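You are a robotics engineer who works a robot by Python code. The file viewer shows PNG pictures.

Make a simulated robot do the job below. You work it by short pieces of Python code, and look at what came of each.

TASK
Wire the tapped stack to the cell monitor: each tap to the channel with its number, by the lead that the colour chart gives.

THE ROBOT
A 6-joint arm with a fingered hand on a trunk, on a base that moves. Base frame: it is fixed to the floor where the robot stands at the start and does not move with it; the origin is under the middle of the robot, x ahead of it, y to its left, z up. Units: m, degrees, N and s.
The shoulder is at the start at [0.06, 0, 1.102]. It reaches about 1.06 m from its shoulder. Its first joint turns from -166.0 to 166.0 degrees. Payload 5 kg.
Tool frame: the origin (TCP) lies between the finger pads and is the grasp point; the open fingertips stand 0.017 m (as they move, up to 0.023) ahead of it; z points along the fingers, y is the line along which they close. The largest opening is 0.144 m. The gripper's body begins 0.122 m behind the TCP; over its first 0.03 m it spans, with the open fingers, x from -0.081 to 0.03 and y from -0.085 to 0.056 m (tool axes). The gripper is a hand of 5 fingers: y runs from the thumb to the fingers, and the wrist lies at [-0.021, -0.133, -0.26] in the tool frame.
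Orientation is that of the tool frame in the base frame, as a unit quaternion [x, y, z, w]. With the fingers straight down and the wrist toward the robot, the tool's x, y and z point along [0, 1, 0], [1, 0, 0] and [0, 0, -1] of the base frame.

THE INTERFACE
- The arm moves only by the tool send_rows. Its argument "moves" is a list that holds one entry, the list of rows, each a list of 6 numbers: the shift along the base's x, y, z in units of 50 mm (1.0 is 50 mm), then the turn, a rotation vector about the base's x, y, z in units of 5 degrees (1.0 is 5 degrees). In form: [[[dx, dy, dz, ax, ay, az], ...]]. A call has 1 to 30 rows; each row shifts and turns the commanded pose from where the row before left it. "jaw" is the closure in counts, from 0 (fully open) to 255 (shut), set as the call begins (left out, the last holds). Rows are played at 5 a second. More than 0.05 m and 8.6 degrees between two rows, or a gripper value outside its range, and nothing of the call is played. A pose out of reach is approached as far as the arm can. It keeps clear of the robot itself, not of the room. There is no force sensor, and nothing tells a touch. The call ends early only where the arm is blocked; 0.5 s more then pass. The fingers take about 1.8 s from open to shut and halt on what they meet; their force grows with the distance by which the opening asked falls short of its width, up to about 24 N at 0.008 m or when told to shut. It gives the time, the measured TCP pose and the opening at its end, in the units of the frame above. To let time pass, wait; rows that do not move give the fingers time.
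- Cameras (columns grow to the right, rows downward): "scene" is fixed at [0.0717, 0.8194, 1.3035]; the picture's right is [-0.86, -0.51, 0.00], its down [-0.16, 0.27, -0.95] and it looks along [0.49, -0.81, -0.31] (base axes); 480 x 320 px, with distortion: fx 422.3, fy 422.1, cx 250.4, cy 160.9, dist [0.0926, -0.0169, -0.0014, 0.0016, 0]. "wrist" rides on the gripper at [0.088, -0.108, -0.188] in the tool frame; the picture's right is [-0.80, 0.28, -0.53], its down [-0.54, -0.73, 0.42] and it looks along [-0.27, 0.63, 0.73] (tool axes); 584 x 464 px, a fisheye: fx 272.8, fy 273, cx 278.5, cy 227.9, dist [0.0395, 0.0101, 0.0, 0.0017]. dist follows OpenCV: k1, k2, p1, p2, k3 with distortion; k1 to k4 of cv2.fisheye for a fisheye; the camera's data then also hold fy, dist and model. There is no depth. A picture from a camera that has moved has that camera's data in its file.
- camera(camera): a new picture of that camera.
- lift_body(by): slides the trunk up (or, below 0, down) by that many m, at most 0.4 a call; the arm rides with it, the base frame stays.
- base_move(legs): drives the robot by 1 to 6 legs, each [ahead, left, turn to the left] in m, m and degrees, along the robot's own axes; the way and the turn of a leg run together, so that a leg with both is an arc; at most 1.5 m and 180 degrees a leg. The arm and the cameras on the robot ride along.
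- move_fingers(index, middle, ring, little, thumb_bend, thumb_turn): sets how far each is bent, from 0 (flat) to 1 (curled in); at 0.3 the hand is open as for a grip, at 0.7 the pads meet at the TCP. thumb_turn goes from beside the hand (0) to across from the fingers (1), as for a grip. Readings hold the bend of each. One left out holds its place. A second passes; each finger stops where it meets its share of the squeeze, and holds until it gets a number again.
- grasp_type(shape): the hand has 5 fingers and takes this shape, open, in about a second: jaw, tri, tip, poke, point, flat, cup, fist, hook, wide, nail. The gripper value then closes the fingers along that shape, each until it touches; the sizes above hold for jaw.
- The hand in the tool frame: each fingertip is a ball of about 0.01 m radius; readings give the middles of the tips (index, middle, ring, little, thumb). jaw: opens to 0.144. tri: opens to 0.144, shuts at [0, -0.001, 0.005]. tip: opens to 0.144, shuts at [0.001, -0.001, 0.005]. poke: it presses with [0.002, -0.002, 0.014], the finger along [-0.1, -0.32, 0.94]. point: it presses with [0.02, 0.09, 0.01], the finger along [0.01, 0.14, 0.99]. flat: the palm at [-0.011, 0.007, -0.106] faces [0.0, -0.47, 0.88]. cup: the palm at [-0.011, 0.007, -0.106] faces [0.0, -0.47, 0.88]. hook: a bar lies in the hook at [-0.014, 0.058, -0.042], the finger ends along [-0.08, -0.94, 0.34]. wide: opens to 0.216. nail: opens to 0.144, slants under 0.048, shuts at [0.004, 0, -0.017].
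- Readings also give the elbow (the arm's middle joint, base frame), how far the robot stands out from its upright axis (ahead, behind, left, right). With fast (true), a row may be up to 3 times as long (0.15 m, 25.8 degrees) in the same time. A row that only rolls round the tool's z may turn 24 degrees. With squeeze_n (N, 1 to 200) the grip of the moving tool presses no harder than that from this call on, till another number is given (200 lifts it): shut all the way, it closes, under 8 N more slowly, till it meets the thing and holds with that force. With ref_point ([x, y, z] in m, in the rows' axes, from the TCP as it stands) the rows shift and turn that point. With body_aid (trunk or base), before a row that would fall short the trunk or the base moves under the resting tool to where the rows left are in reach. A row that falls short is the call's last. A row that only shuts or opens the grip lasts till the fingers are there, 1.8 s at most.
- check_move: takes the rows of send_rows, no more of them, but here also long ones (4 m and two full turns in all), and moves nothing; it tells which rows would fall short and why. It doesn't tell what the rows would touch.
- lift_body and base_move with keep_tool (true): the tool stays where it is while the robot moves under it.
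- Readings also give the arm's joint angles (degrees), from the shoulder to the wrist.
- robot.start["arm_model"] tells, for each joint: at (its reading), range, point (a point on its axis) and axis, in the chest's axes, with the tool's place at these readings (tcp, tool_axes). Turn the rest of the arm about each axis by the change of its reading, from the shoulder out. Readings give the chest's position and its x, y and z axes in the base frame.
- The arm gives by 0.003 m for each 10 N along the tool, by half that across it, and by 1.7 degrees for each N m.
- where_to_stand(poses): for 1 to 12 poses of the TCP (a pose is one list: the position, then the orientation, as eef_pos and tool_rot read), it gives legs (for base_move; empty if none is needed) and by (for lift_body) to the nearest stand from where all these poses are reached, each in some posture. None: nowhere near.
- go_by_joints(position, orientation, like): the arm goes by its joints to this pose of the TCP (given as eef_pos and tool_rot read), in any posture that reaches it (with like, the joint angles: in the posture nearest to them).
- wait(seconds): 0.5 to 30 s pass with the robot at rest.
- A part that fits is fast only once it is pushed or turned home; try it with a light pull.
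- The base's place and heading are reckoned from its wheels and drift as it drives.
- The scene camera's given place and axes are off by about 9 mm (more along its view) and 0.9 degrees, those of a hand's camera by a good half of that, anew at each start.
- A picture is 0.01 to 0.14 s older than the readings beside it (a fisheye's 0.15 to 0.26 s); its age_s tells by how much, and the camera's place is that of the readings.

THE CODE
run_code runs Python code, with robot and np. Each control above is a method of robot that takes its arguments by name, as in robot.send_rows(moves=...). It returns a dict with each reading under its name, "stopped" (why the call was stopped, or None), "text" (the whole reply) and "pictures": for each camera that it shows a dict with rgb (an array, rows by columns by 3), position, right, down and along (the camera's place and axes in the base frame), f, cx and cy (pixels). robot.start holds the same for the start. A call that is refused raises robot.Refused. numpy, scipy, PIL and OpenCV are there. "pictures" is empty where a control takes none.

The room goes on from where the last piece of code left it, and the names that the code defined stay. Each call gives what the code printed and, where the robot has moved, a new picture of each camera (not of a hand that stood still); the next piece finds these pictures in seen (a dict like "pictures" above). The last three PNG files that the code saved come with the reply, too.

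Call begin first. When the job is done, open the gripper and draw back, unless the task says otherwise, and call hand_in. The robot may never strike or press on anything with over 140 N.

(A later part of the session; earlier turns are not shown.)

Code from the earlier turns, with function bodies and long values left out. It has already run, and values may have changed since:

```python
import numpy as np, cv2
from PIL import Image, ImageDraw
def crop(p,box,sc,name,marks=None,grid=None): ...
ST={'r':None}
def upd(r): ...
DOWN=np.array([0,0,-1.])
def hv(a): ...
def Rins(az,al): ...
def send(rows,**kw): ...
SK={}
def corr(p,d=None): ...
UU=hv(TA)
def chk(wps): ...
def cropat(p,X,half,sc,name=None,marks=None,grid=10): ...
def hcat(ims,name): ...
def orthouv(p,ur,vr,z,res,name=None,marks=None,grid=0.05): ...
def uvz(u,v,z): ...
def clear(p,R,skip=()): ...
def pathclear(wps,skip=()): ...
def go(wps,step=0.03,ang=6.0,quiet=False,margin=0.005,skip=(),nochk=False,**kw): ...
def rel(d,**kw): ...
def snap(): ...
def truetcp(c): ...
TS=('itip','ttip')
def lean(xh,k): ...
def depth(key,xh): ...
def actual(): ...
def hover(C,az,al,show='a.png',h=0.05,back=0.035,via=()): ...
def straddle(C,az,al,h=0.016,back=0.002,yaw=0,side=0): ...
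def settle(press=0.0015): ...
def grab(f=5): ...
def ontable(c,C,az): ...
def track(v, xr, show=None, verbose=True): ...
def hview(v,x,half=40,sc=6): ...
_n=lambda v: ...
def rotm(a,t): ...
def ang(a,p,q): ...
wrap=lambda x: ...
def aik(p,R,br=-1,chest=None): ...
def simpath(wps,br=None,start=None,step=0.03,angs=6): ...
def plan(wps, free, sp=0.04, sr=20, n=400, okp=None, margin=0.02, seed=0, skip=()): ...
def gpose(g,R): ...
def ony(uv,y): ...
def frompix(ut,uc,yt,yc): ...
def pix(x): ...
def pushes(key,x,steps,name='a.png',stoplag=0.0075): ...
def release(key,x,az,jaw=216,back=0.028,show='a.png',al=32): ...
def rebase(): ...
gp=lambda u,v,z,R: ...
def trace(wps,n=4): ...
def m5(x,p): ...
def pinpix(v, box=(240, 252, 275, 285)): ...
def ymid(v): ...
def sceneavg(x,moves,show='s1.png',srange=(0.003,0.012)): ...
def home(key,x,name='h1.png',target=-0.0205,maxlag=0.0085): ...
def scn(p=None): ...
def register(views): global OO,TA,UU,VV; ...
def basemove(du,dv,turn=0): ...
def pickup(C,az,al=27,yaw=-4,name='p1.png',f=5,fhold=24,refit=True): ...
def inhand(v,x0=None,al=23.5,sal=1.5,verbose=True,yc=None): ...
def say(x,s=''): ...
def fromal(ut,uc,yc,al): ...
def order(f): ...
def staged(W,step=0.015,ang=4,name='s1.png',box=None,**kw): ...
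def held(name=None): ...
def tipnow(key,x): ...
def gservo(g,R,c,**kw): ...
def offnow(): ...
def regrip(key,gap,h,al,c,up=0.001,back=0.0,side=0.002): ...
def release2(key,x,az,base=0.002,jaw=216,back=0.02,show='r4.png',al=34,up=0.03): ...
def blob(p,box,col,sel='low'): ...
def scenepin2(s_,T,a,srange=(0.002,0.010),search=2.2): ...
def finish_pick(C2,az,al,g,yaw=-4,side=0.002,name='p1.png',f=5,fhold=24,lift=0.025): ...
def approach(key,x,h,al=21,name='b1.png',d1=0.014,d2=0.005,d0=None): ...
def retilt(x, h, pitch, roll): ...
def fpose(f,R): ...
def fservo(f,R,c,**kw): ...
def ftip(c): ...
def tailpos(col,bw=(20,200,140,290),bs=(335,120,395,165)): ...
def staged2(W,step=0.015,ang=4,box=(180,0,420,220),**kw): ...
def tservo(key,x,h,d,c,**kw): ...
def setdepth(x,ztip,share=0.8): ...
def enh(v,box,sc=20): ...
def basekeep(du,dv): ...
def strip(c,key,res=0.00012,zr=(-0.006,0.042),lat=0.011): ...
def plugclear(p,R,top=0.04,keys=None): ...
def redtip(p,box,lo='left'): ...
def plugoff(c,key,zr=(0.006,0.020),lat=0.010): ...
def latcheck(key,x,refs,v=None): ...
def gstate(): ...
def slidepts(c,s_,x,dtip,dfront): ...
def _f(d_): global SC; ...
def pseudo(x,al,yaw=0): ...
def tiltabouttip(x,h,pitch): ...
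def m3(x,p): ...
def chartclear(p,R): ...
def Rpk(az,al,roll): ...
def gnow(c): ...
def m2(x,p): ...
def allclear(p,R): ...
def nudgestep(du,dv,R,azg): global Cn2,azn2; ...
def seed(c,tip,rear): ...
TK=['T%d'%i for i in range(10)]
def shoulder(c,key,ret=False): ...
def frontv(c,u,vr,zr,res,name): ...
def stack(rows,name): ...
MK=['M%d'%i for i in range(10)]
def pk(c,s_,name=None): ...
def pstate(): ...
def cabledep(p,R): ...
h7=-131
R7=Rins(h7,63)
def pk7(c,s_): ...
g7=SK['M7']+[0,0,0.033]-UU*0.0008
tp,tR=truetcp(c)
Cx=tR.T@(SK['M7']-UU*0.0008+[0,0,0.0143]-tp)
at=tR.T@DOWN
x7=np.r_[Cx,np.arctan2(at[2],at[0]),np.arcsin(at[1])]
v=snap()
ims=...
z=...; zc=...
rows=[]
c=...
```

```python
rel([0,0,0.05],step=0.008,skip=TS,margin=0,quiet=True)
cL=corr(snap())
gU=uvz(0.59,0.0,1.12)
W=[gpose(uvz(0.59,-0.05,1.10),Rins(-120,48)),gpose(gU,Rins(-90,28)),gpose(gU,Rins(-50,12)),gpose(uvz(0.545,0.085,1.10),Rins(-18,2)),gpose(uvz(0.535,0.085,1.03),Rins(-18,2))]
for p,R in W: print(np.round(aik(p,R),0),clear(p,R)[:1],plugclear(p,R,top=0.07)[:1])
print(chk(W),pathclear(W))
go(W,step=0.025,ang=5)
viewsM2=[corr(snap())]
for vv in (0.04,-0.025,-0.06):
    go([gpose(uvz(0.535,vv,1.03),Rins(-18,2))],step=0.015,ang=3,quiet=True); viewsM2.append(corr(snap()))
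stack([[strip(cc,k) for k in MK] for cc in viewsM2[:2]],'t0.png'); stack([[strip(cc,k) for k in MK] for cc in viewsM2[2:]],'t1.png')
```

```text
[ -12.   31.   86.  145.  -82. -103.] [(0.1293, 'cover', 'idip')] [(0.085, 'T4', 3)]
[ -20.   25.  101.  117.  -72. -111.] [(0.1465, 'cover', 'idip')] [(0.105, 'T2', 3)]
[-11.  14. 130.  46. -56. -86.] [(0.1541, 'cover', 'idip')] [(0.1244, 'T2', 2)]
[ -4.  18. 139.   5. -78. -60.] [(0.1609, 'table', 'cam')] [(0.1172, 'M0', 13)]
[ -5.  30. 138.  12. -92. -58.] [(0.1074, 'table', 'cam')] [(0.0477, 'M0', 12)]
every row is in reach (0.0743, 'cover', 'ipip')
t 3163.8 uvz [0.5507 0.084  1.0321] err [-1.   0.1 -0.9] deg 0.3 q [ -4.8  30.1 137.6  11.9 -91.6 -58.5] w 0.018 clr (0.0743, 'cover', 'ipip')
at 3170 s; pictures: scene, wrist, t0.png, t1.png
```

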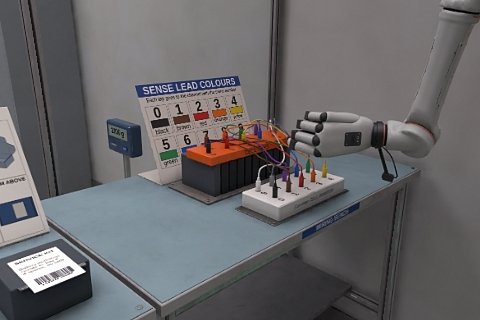

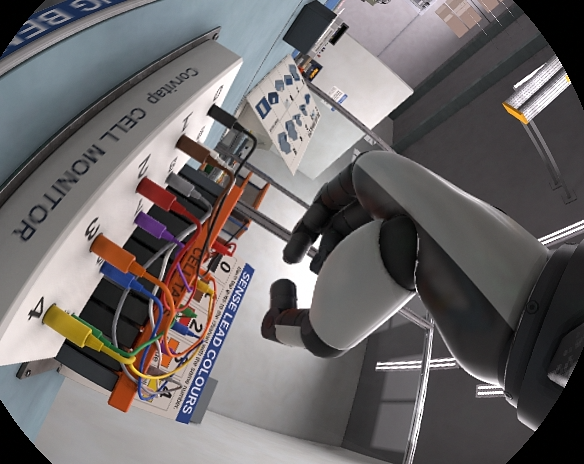

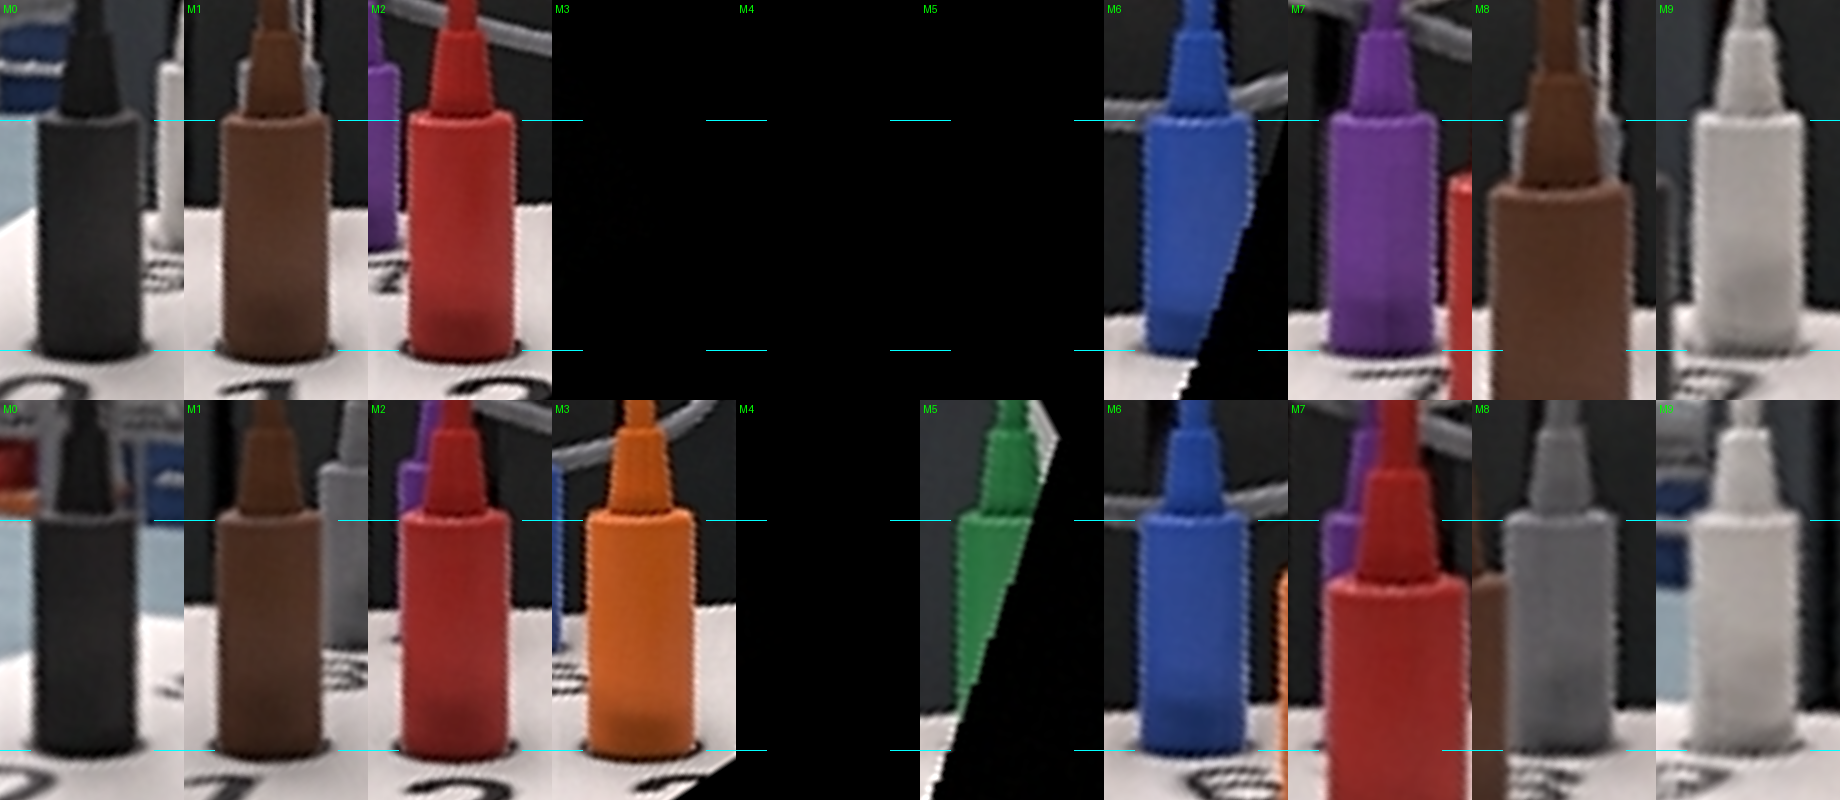

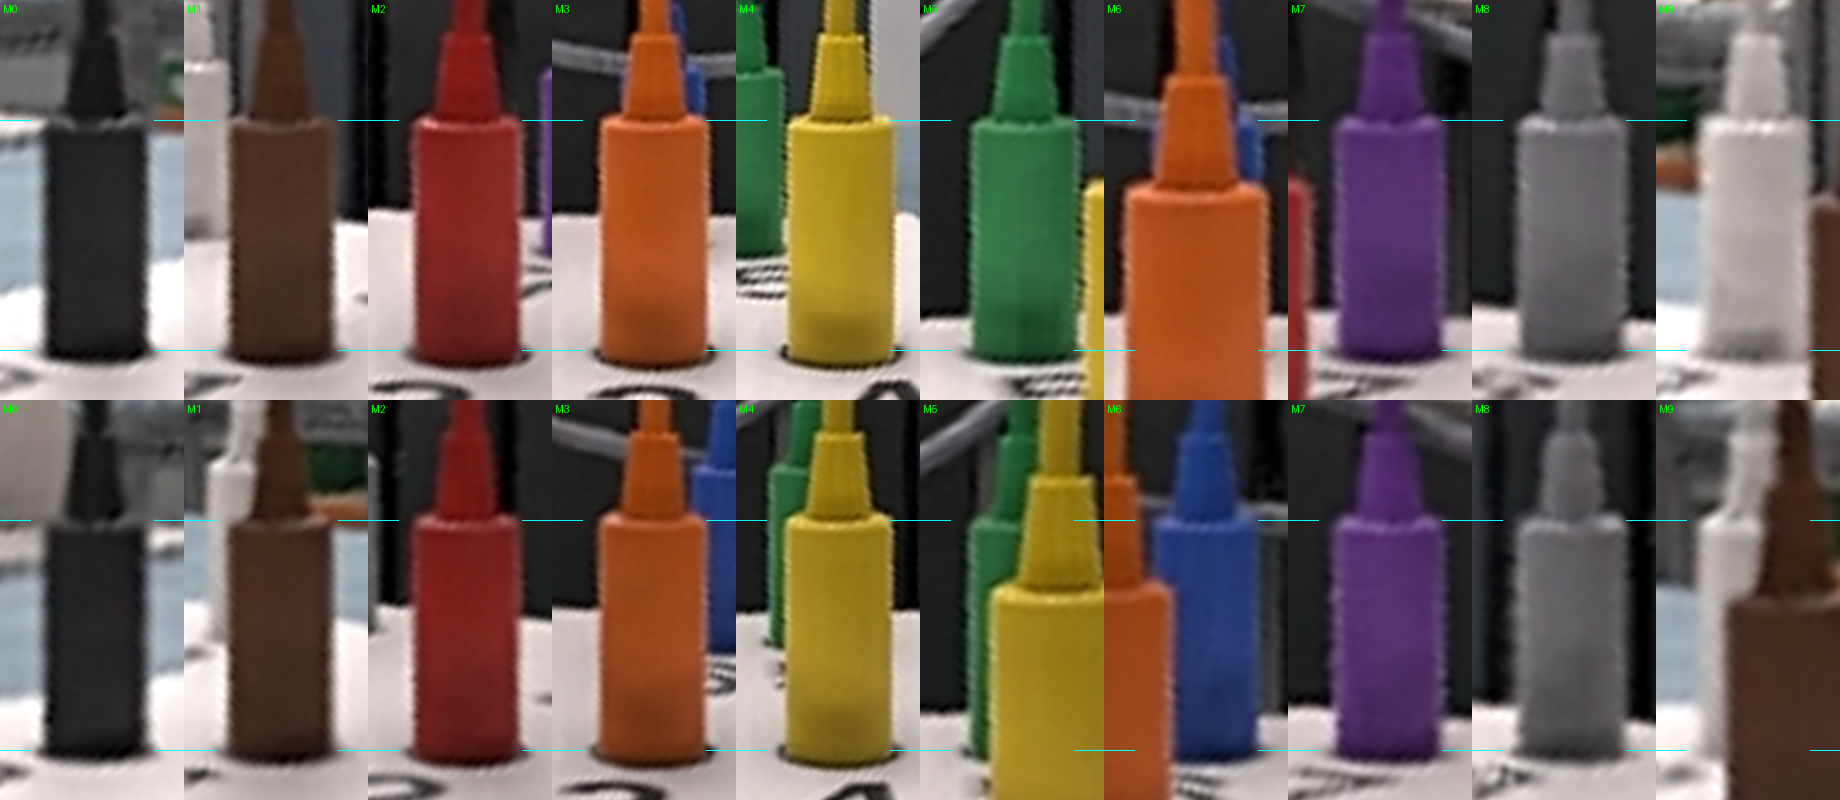

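```python
go([gpose(uvz(0.545,-0.05,1.115),Rins(-18,2)),gpose(uvz(0.67,-0.005,1.115),Rins(-18,2))],step=0.02,ang=3,quiet=True)
cZ=corr(snap()); 
go([gpose(uvz(0.67,0.045,1.115),Rins(-18,2))],step=0.02,ang=3,quiet=True); cZ2=corr(snap())
stack([[strip(cc,k) for k in TK] for cc in (cZ,cZ2)],'t0.png')
W=[gpose(uvz(0.65,0.03,1.17),Rins(-15,25)),gpose(uvz(0.68,0.03,1.17),Rins(-13,62))]
go(W,step=0.025,ang=5,quiet=True); cO=corr(snap())
orthouv(cO,(0.46,1.08),(-0.32,0.16),0.94,0.0005,'t1.png',grid=1.0)
W=[gpose(uvz(0.52,-0.02,1.25),Rins(-13,55))]
print([np.round(aik(p,R),0) for p,R in W],chk(W))
go(W,step=0.025,ang=5)
upd(robot.grasp_type(shape='jaw')); send([[0]*6]*3,jaw=0,squeeze_n=200)
upd(robot.wait(seconds=3)); print(ST['r']['gripper_width'])
s_=scn(); v=snap()
crop(s_,(130,70,430,260),5,'t2.png')
print(list(robot.start['pictures'].keys()))
hcat([Image.fromarray(robot.start['pictures']['scene']['rgb']).resize((960,640)),Image.fromarray(s_['rgb']).resize((960,640))],'t2.png')
```

```text
[array([  16.,   -1.,  105., -112.,  -66.,   70.])] every row is in reach
t 3180.3 uvz [ 0.5298 -0.018   1.2389] err [-2.3  2.   0.4] deg 0.1 q [  15.7   -1.1  104.8 -112.7  -65.3   70.7] w 0.018 clr (0.1911, 'cover', 'itip')
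0.1362
['scene', 'wrist']
at 3188 s; pictures: scene, wrist, t0.png, t1.png, t2.png
```

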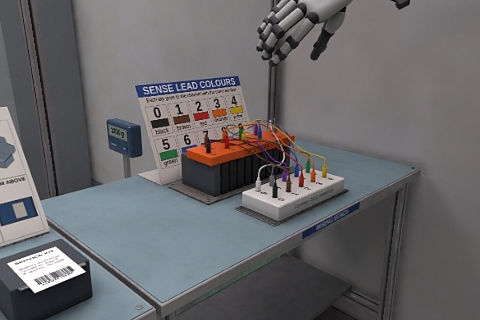

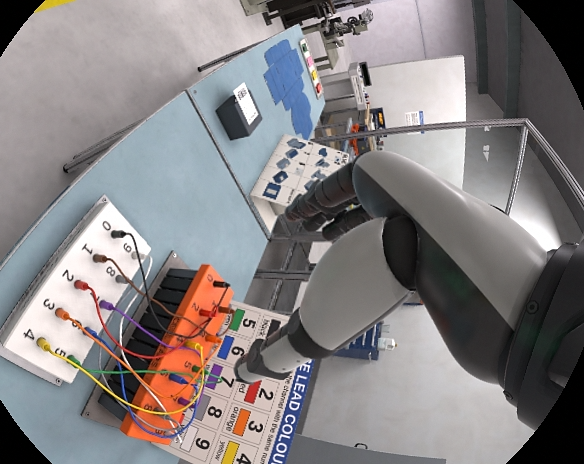

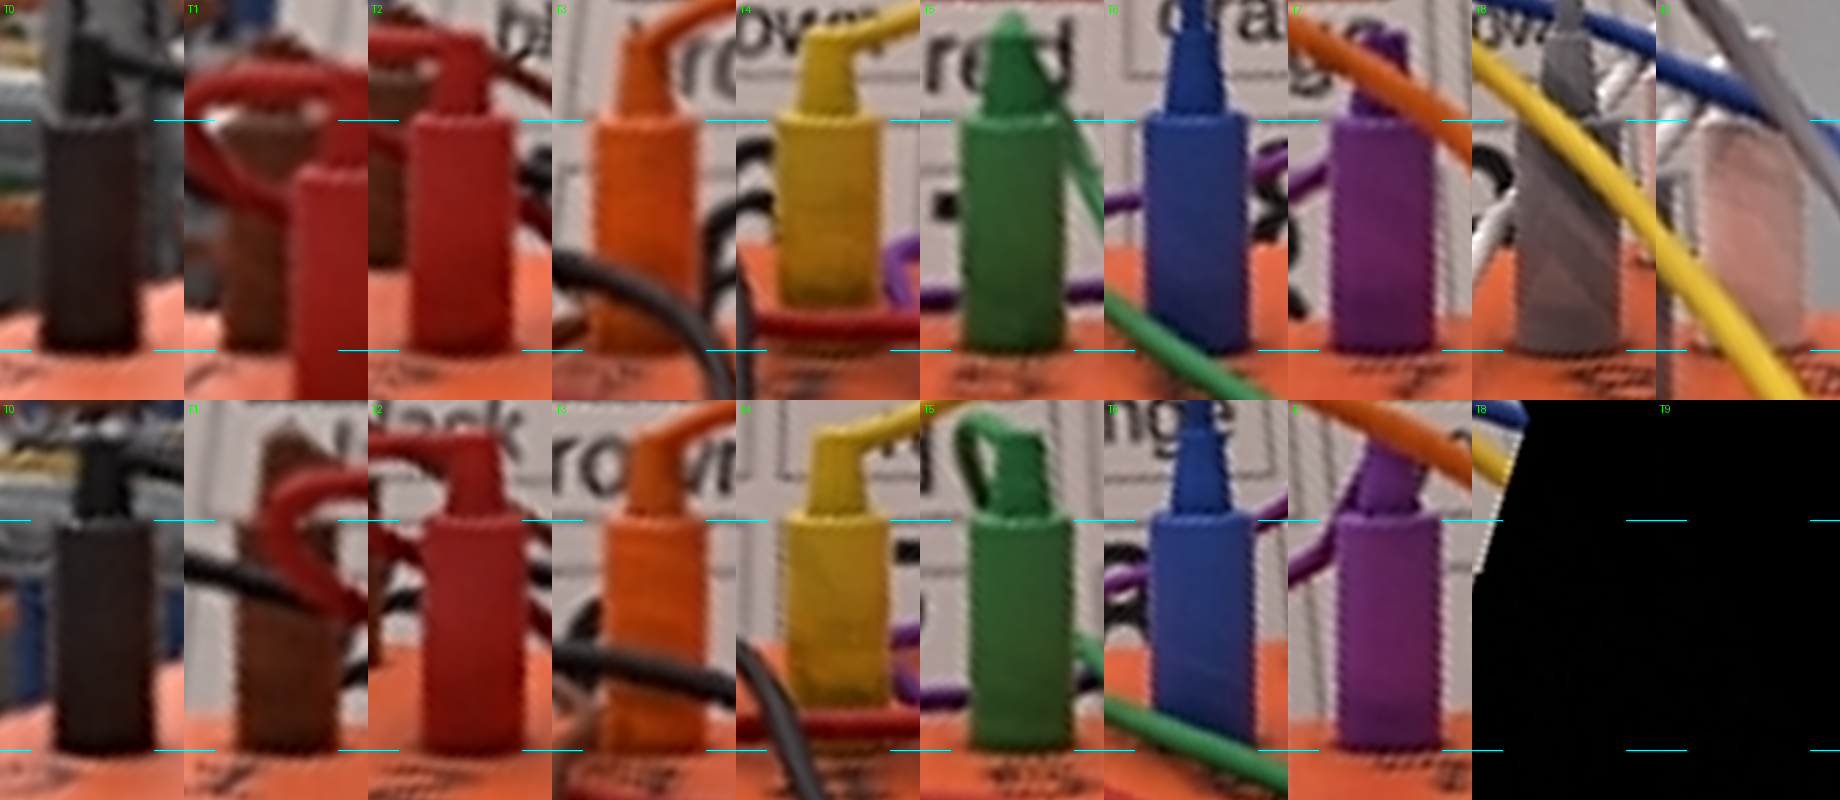

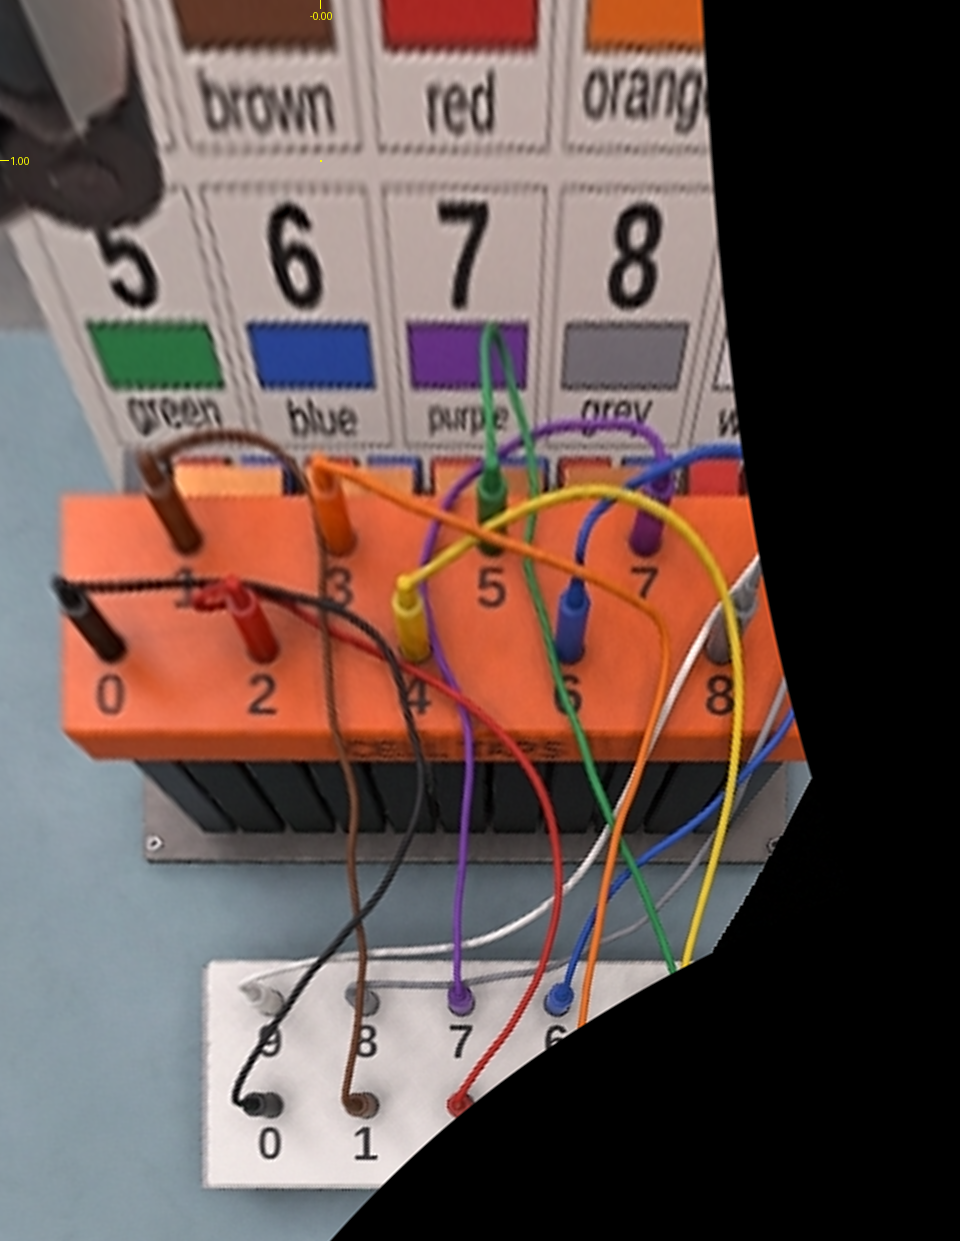

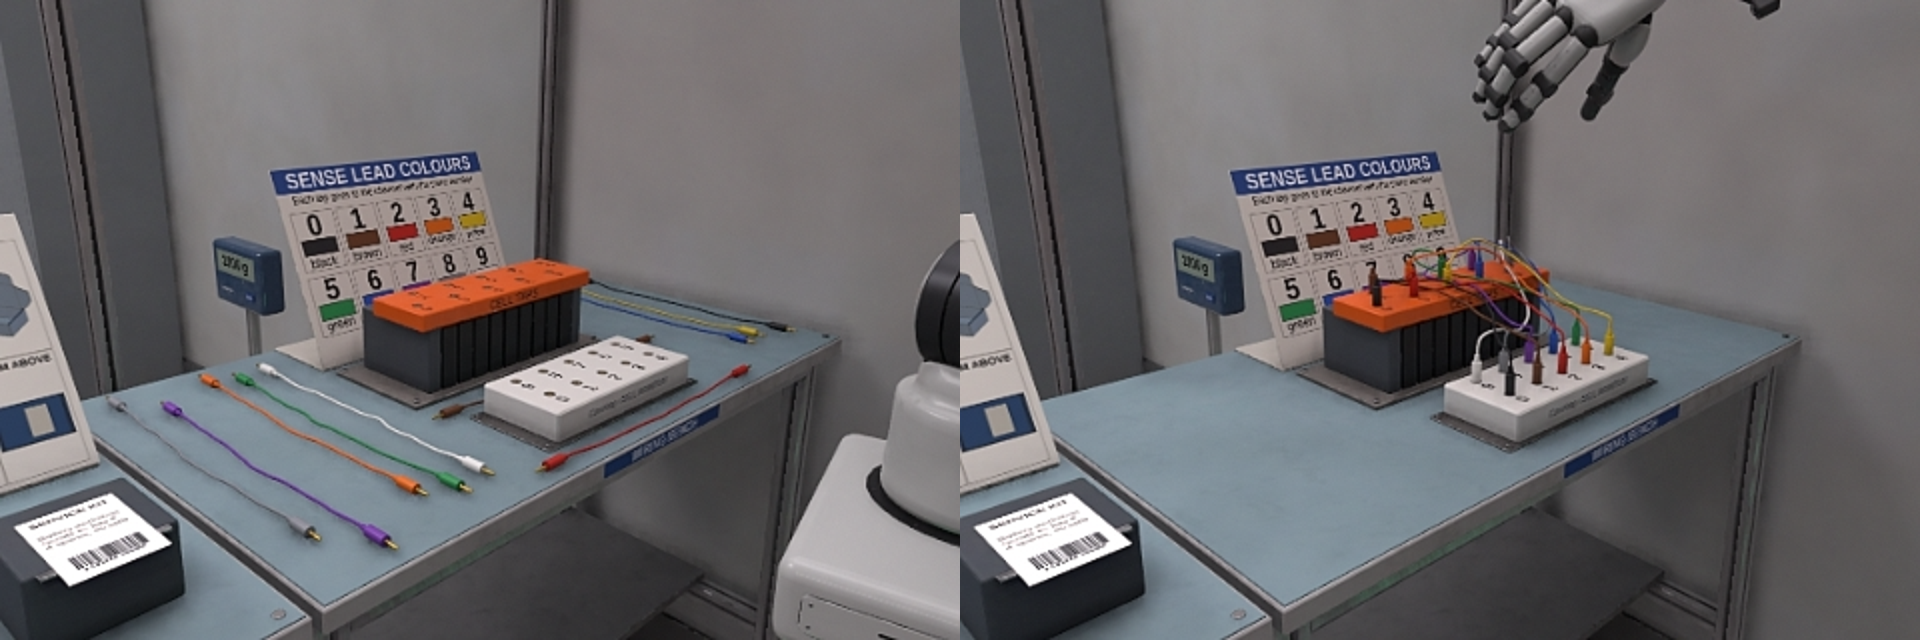

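```python
from PIL import Image
for c in ("scene","wrist"):
    r = robot.camera(camera=c)
    im = Image.fromarray(r["pictures"][c]["rgb"])
    im = im.resize((im.width*2, im.height*2), Image.LANCZOS)
    im.save(f"final_{c}.png")
print(r["text"][:1200])
```

```text
taken
at 3191 s; pictures: final_scene.png, final_wrist.png
```

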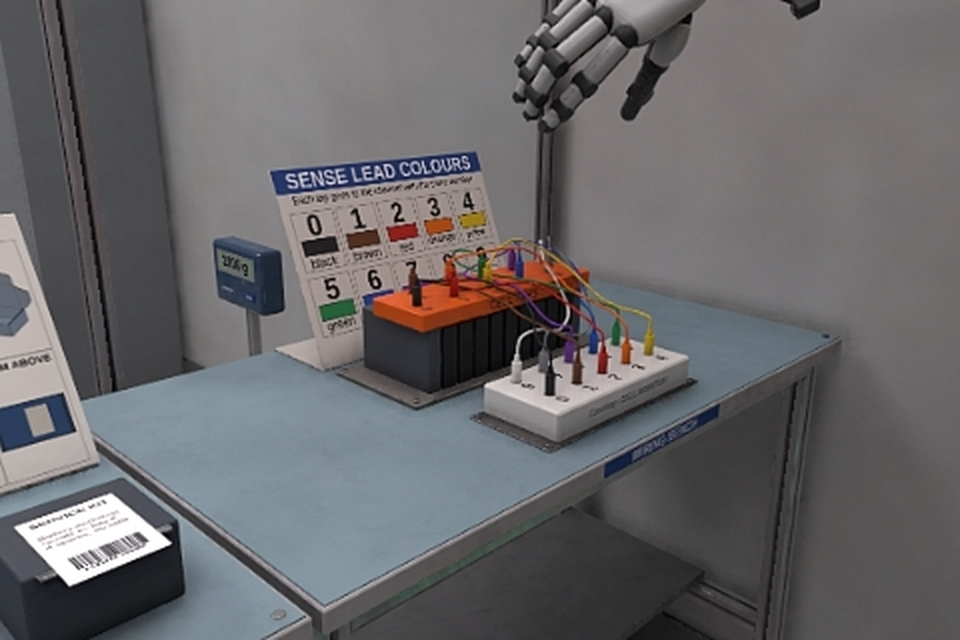

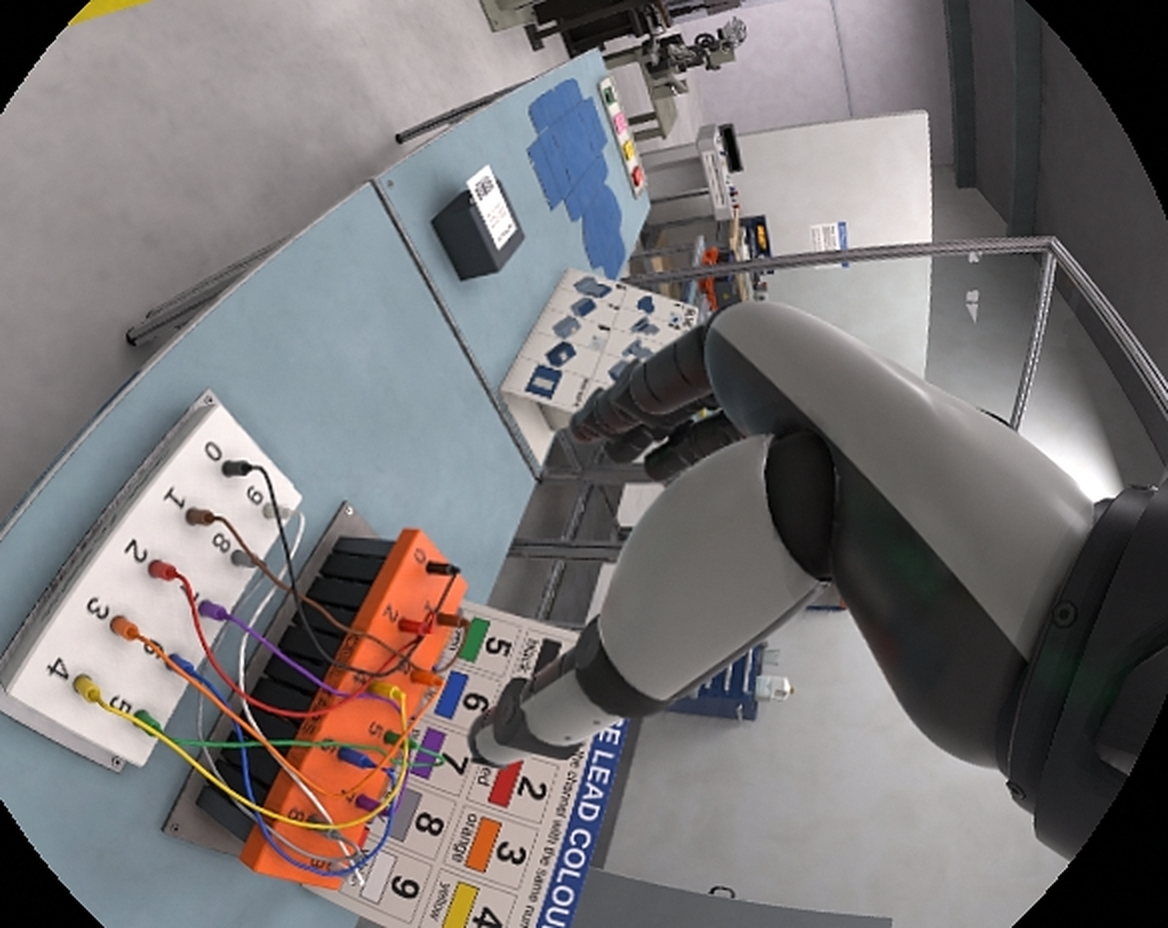

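Request:
hand_in()

```text
Handed in.
```

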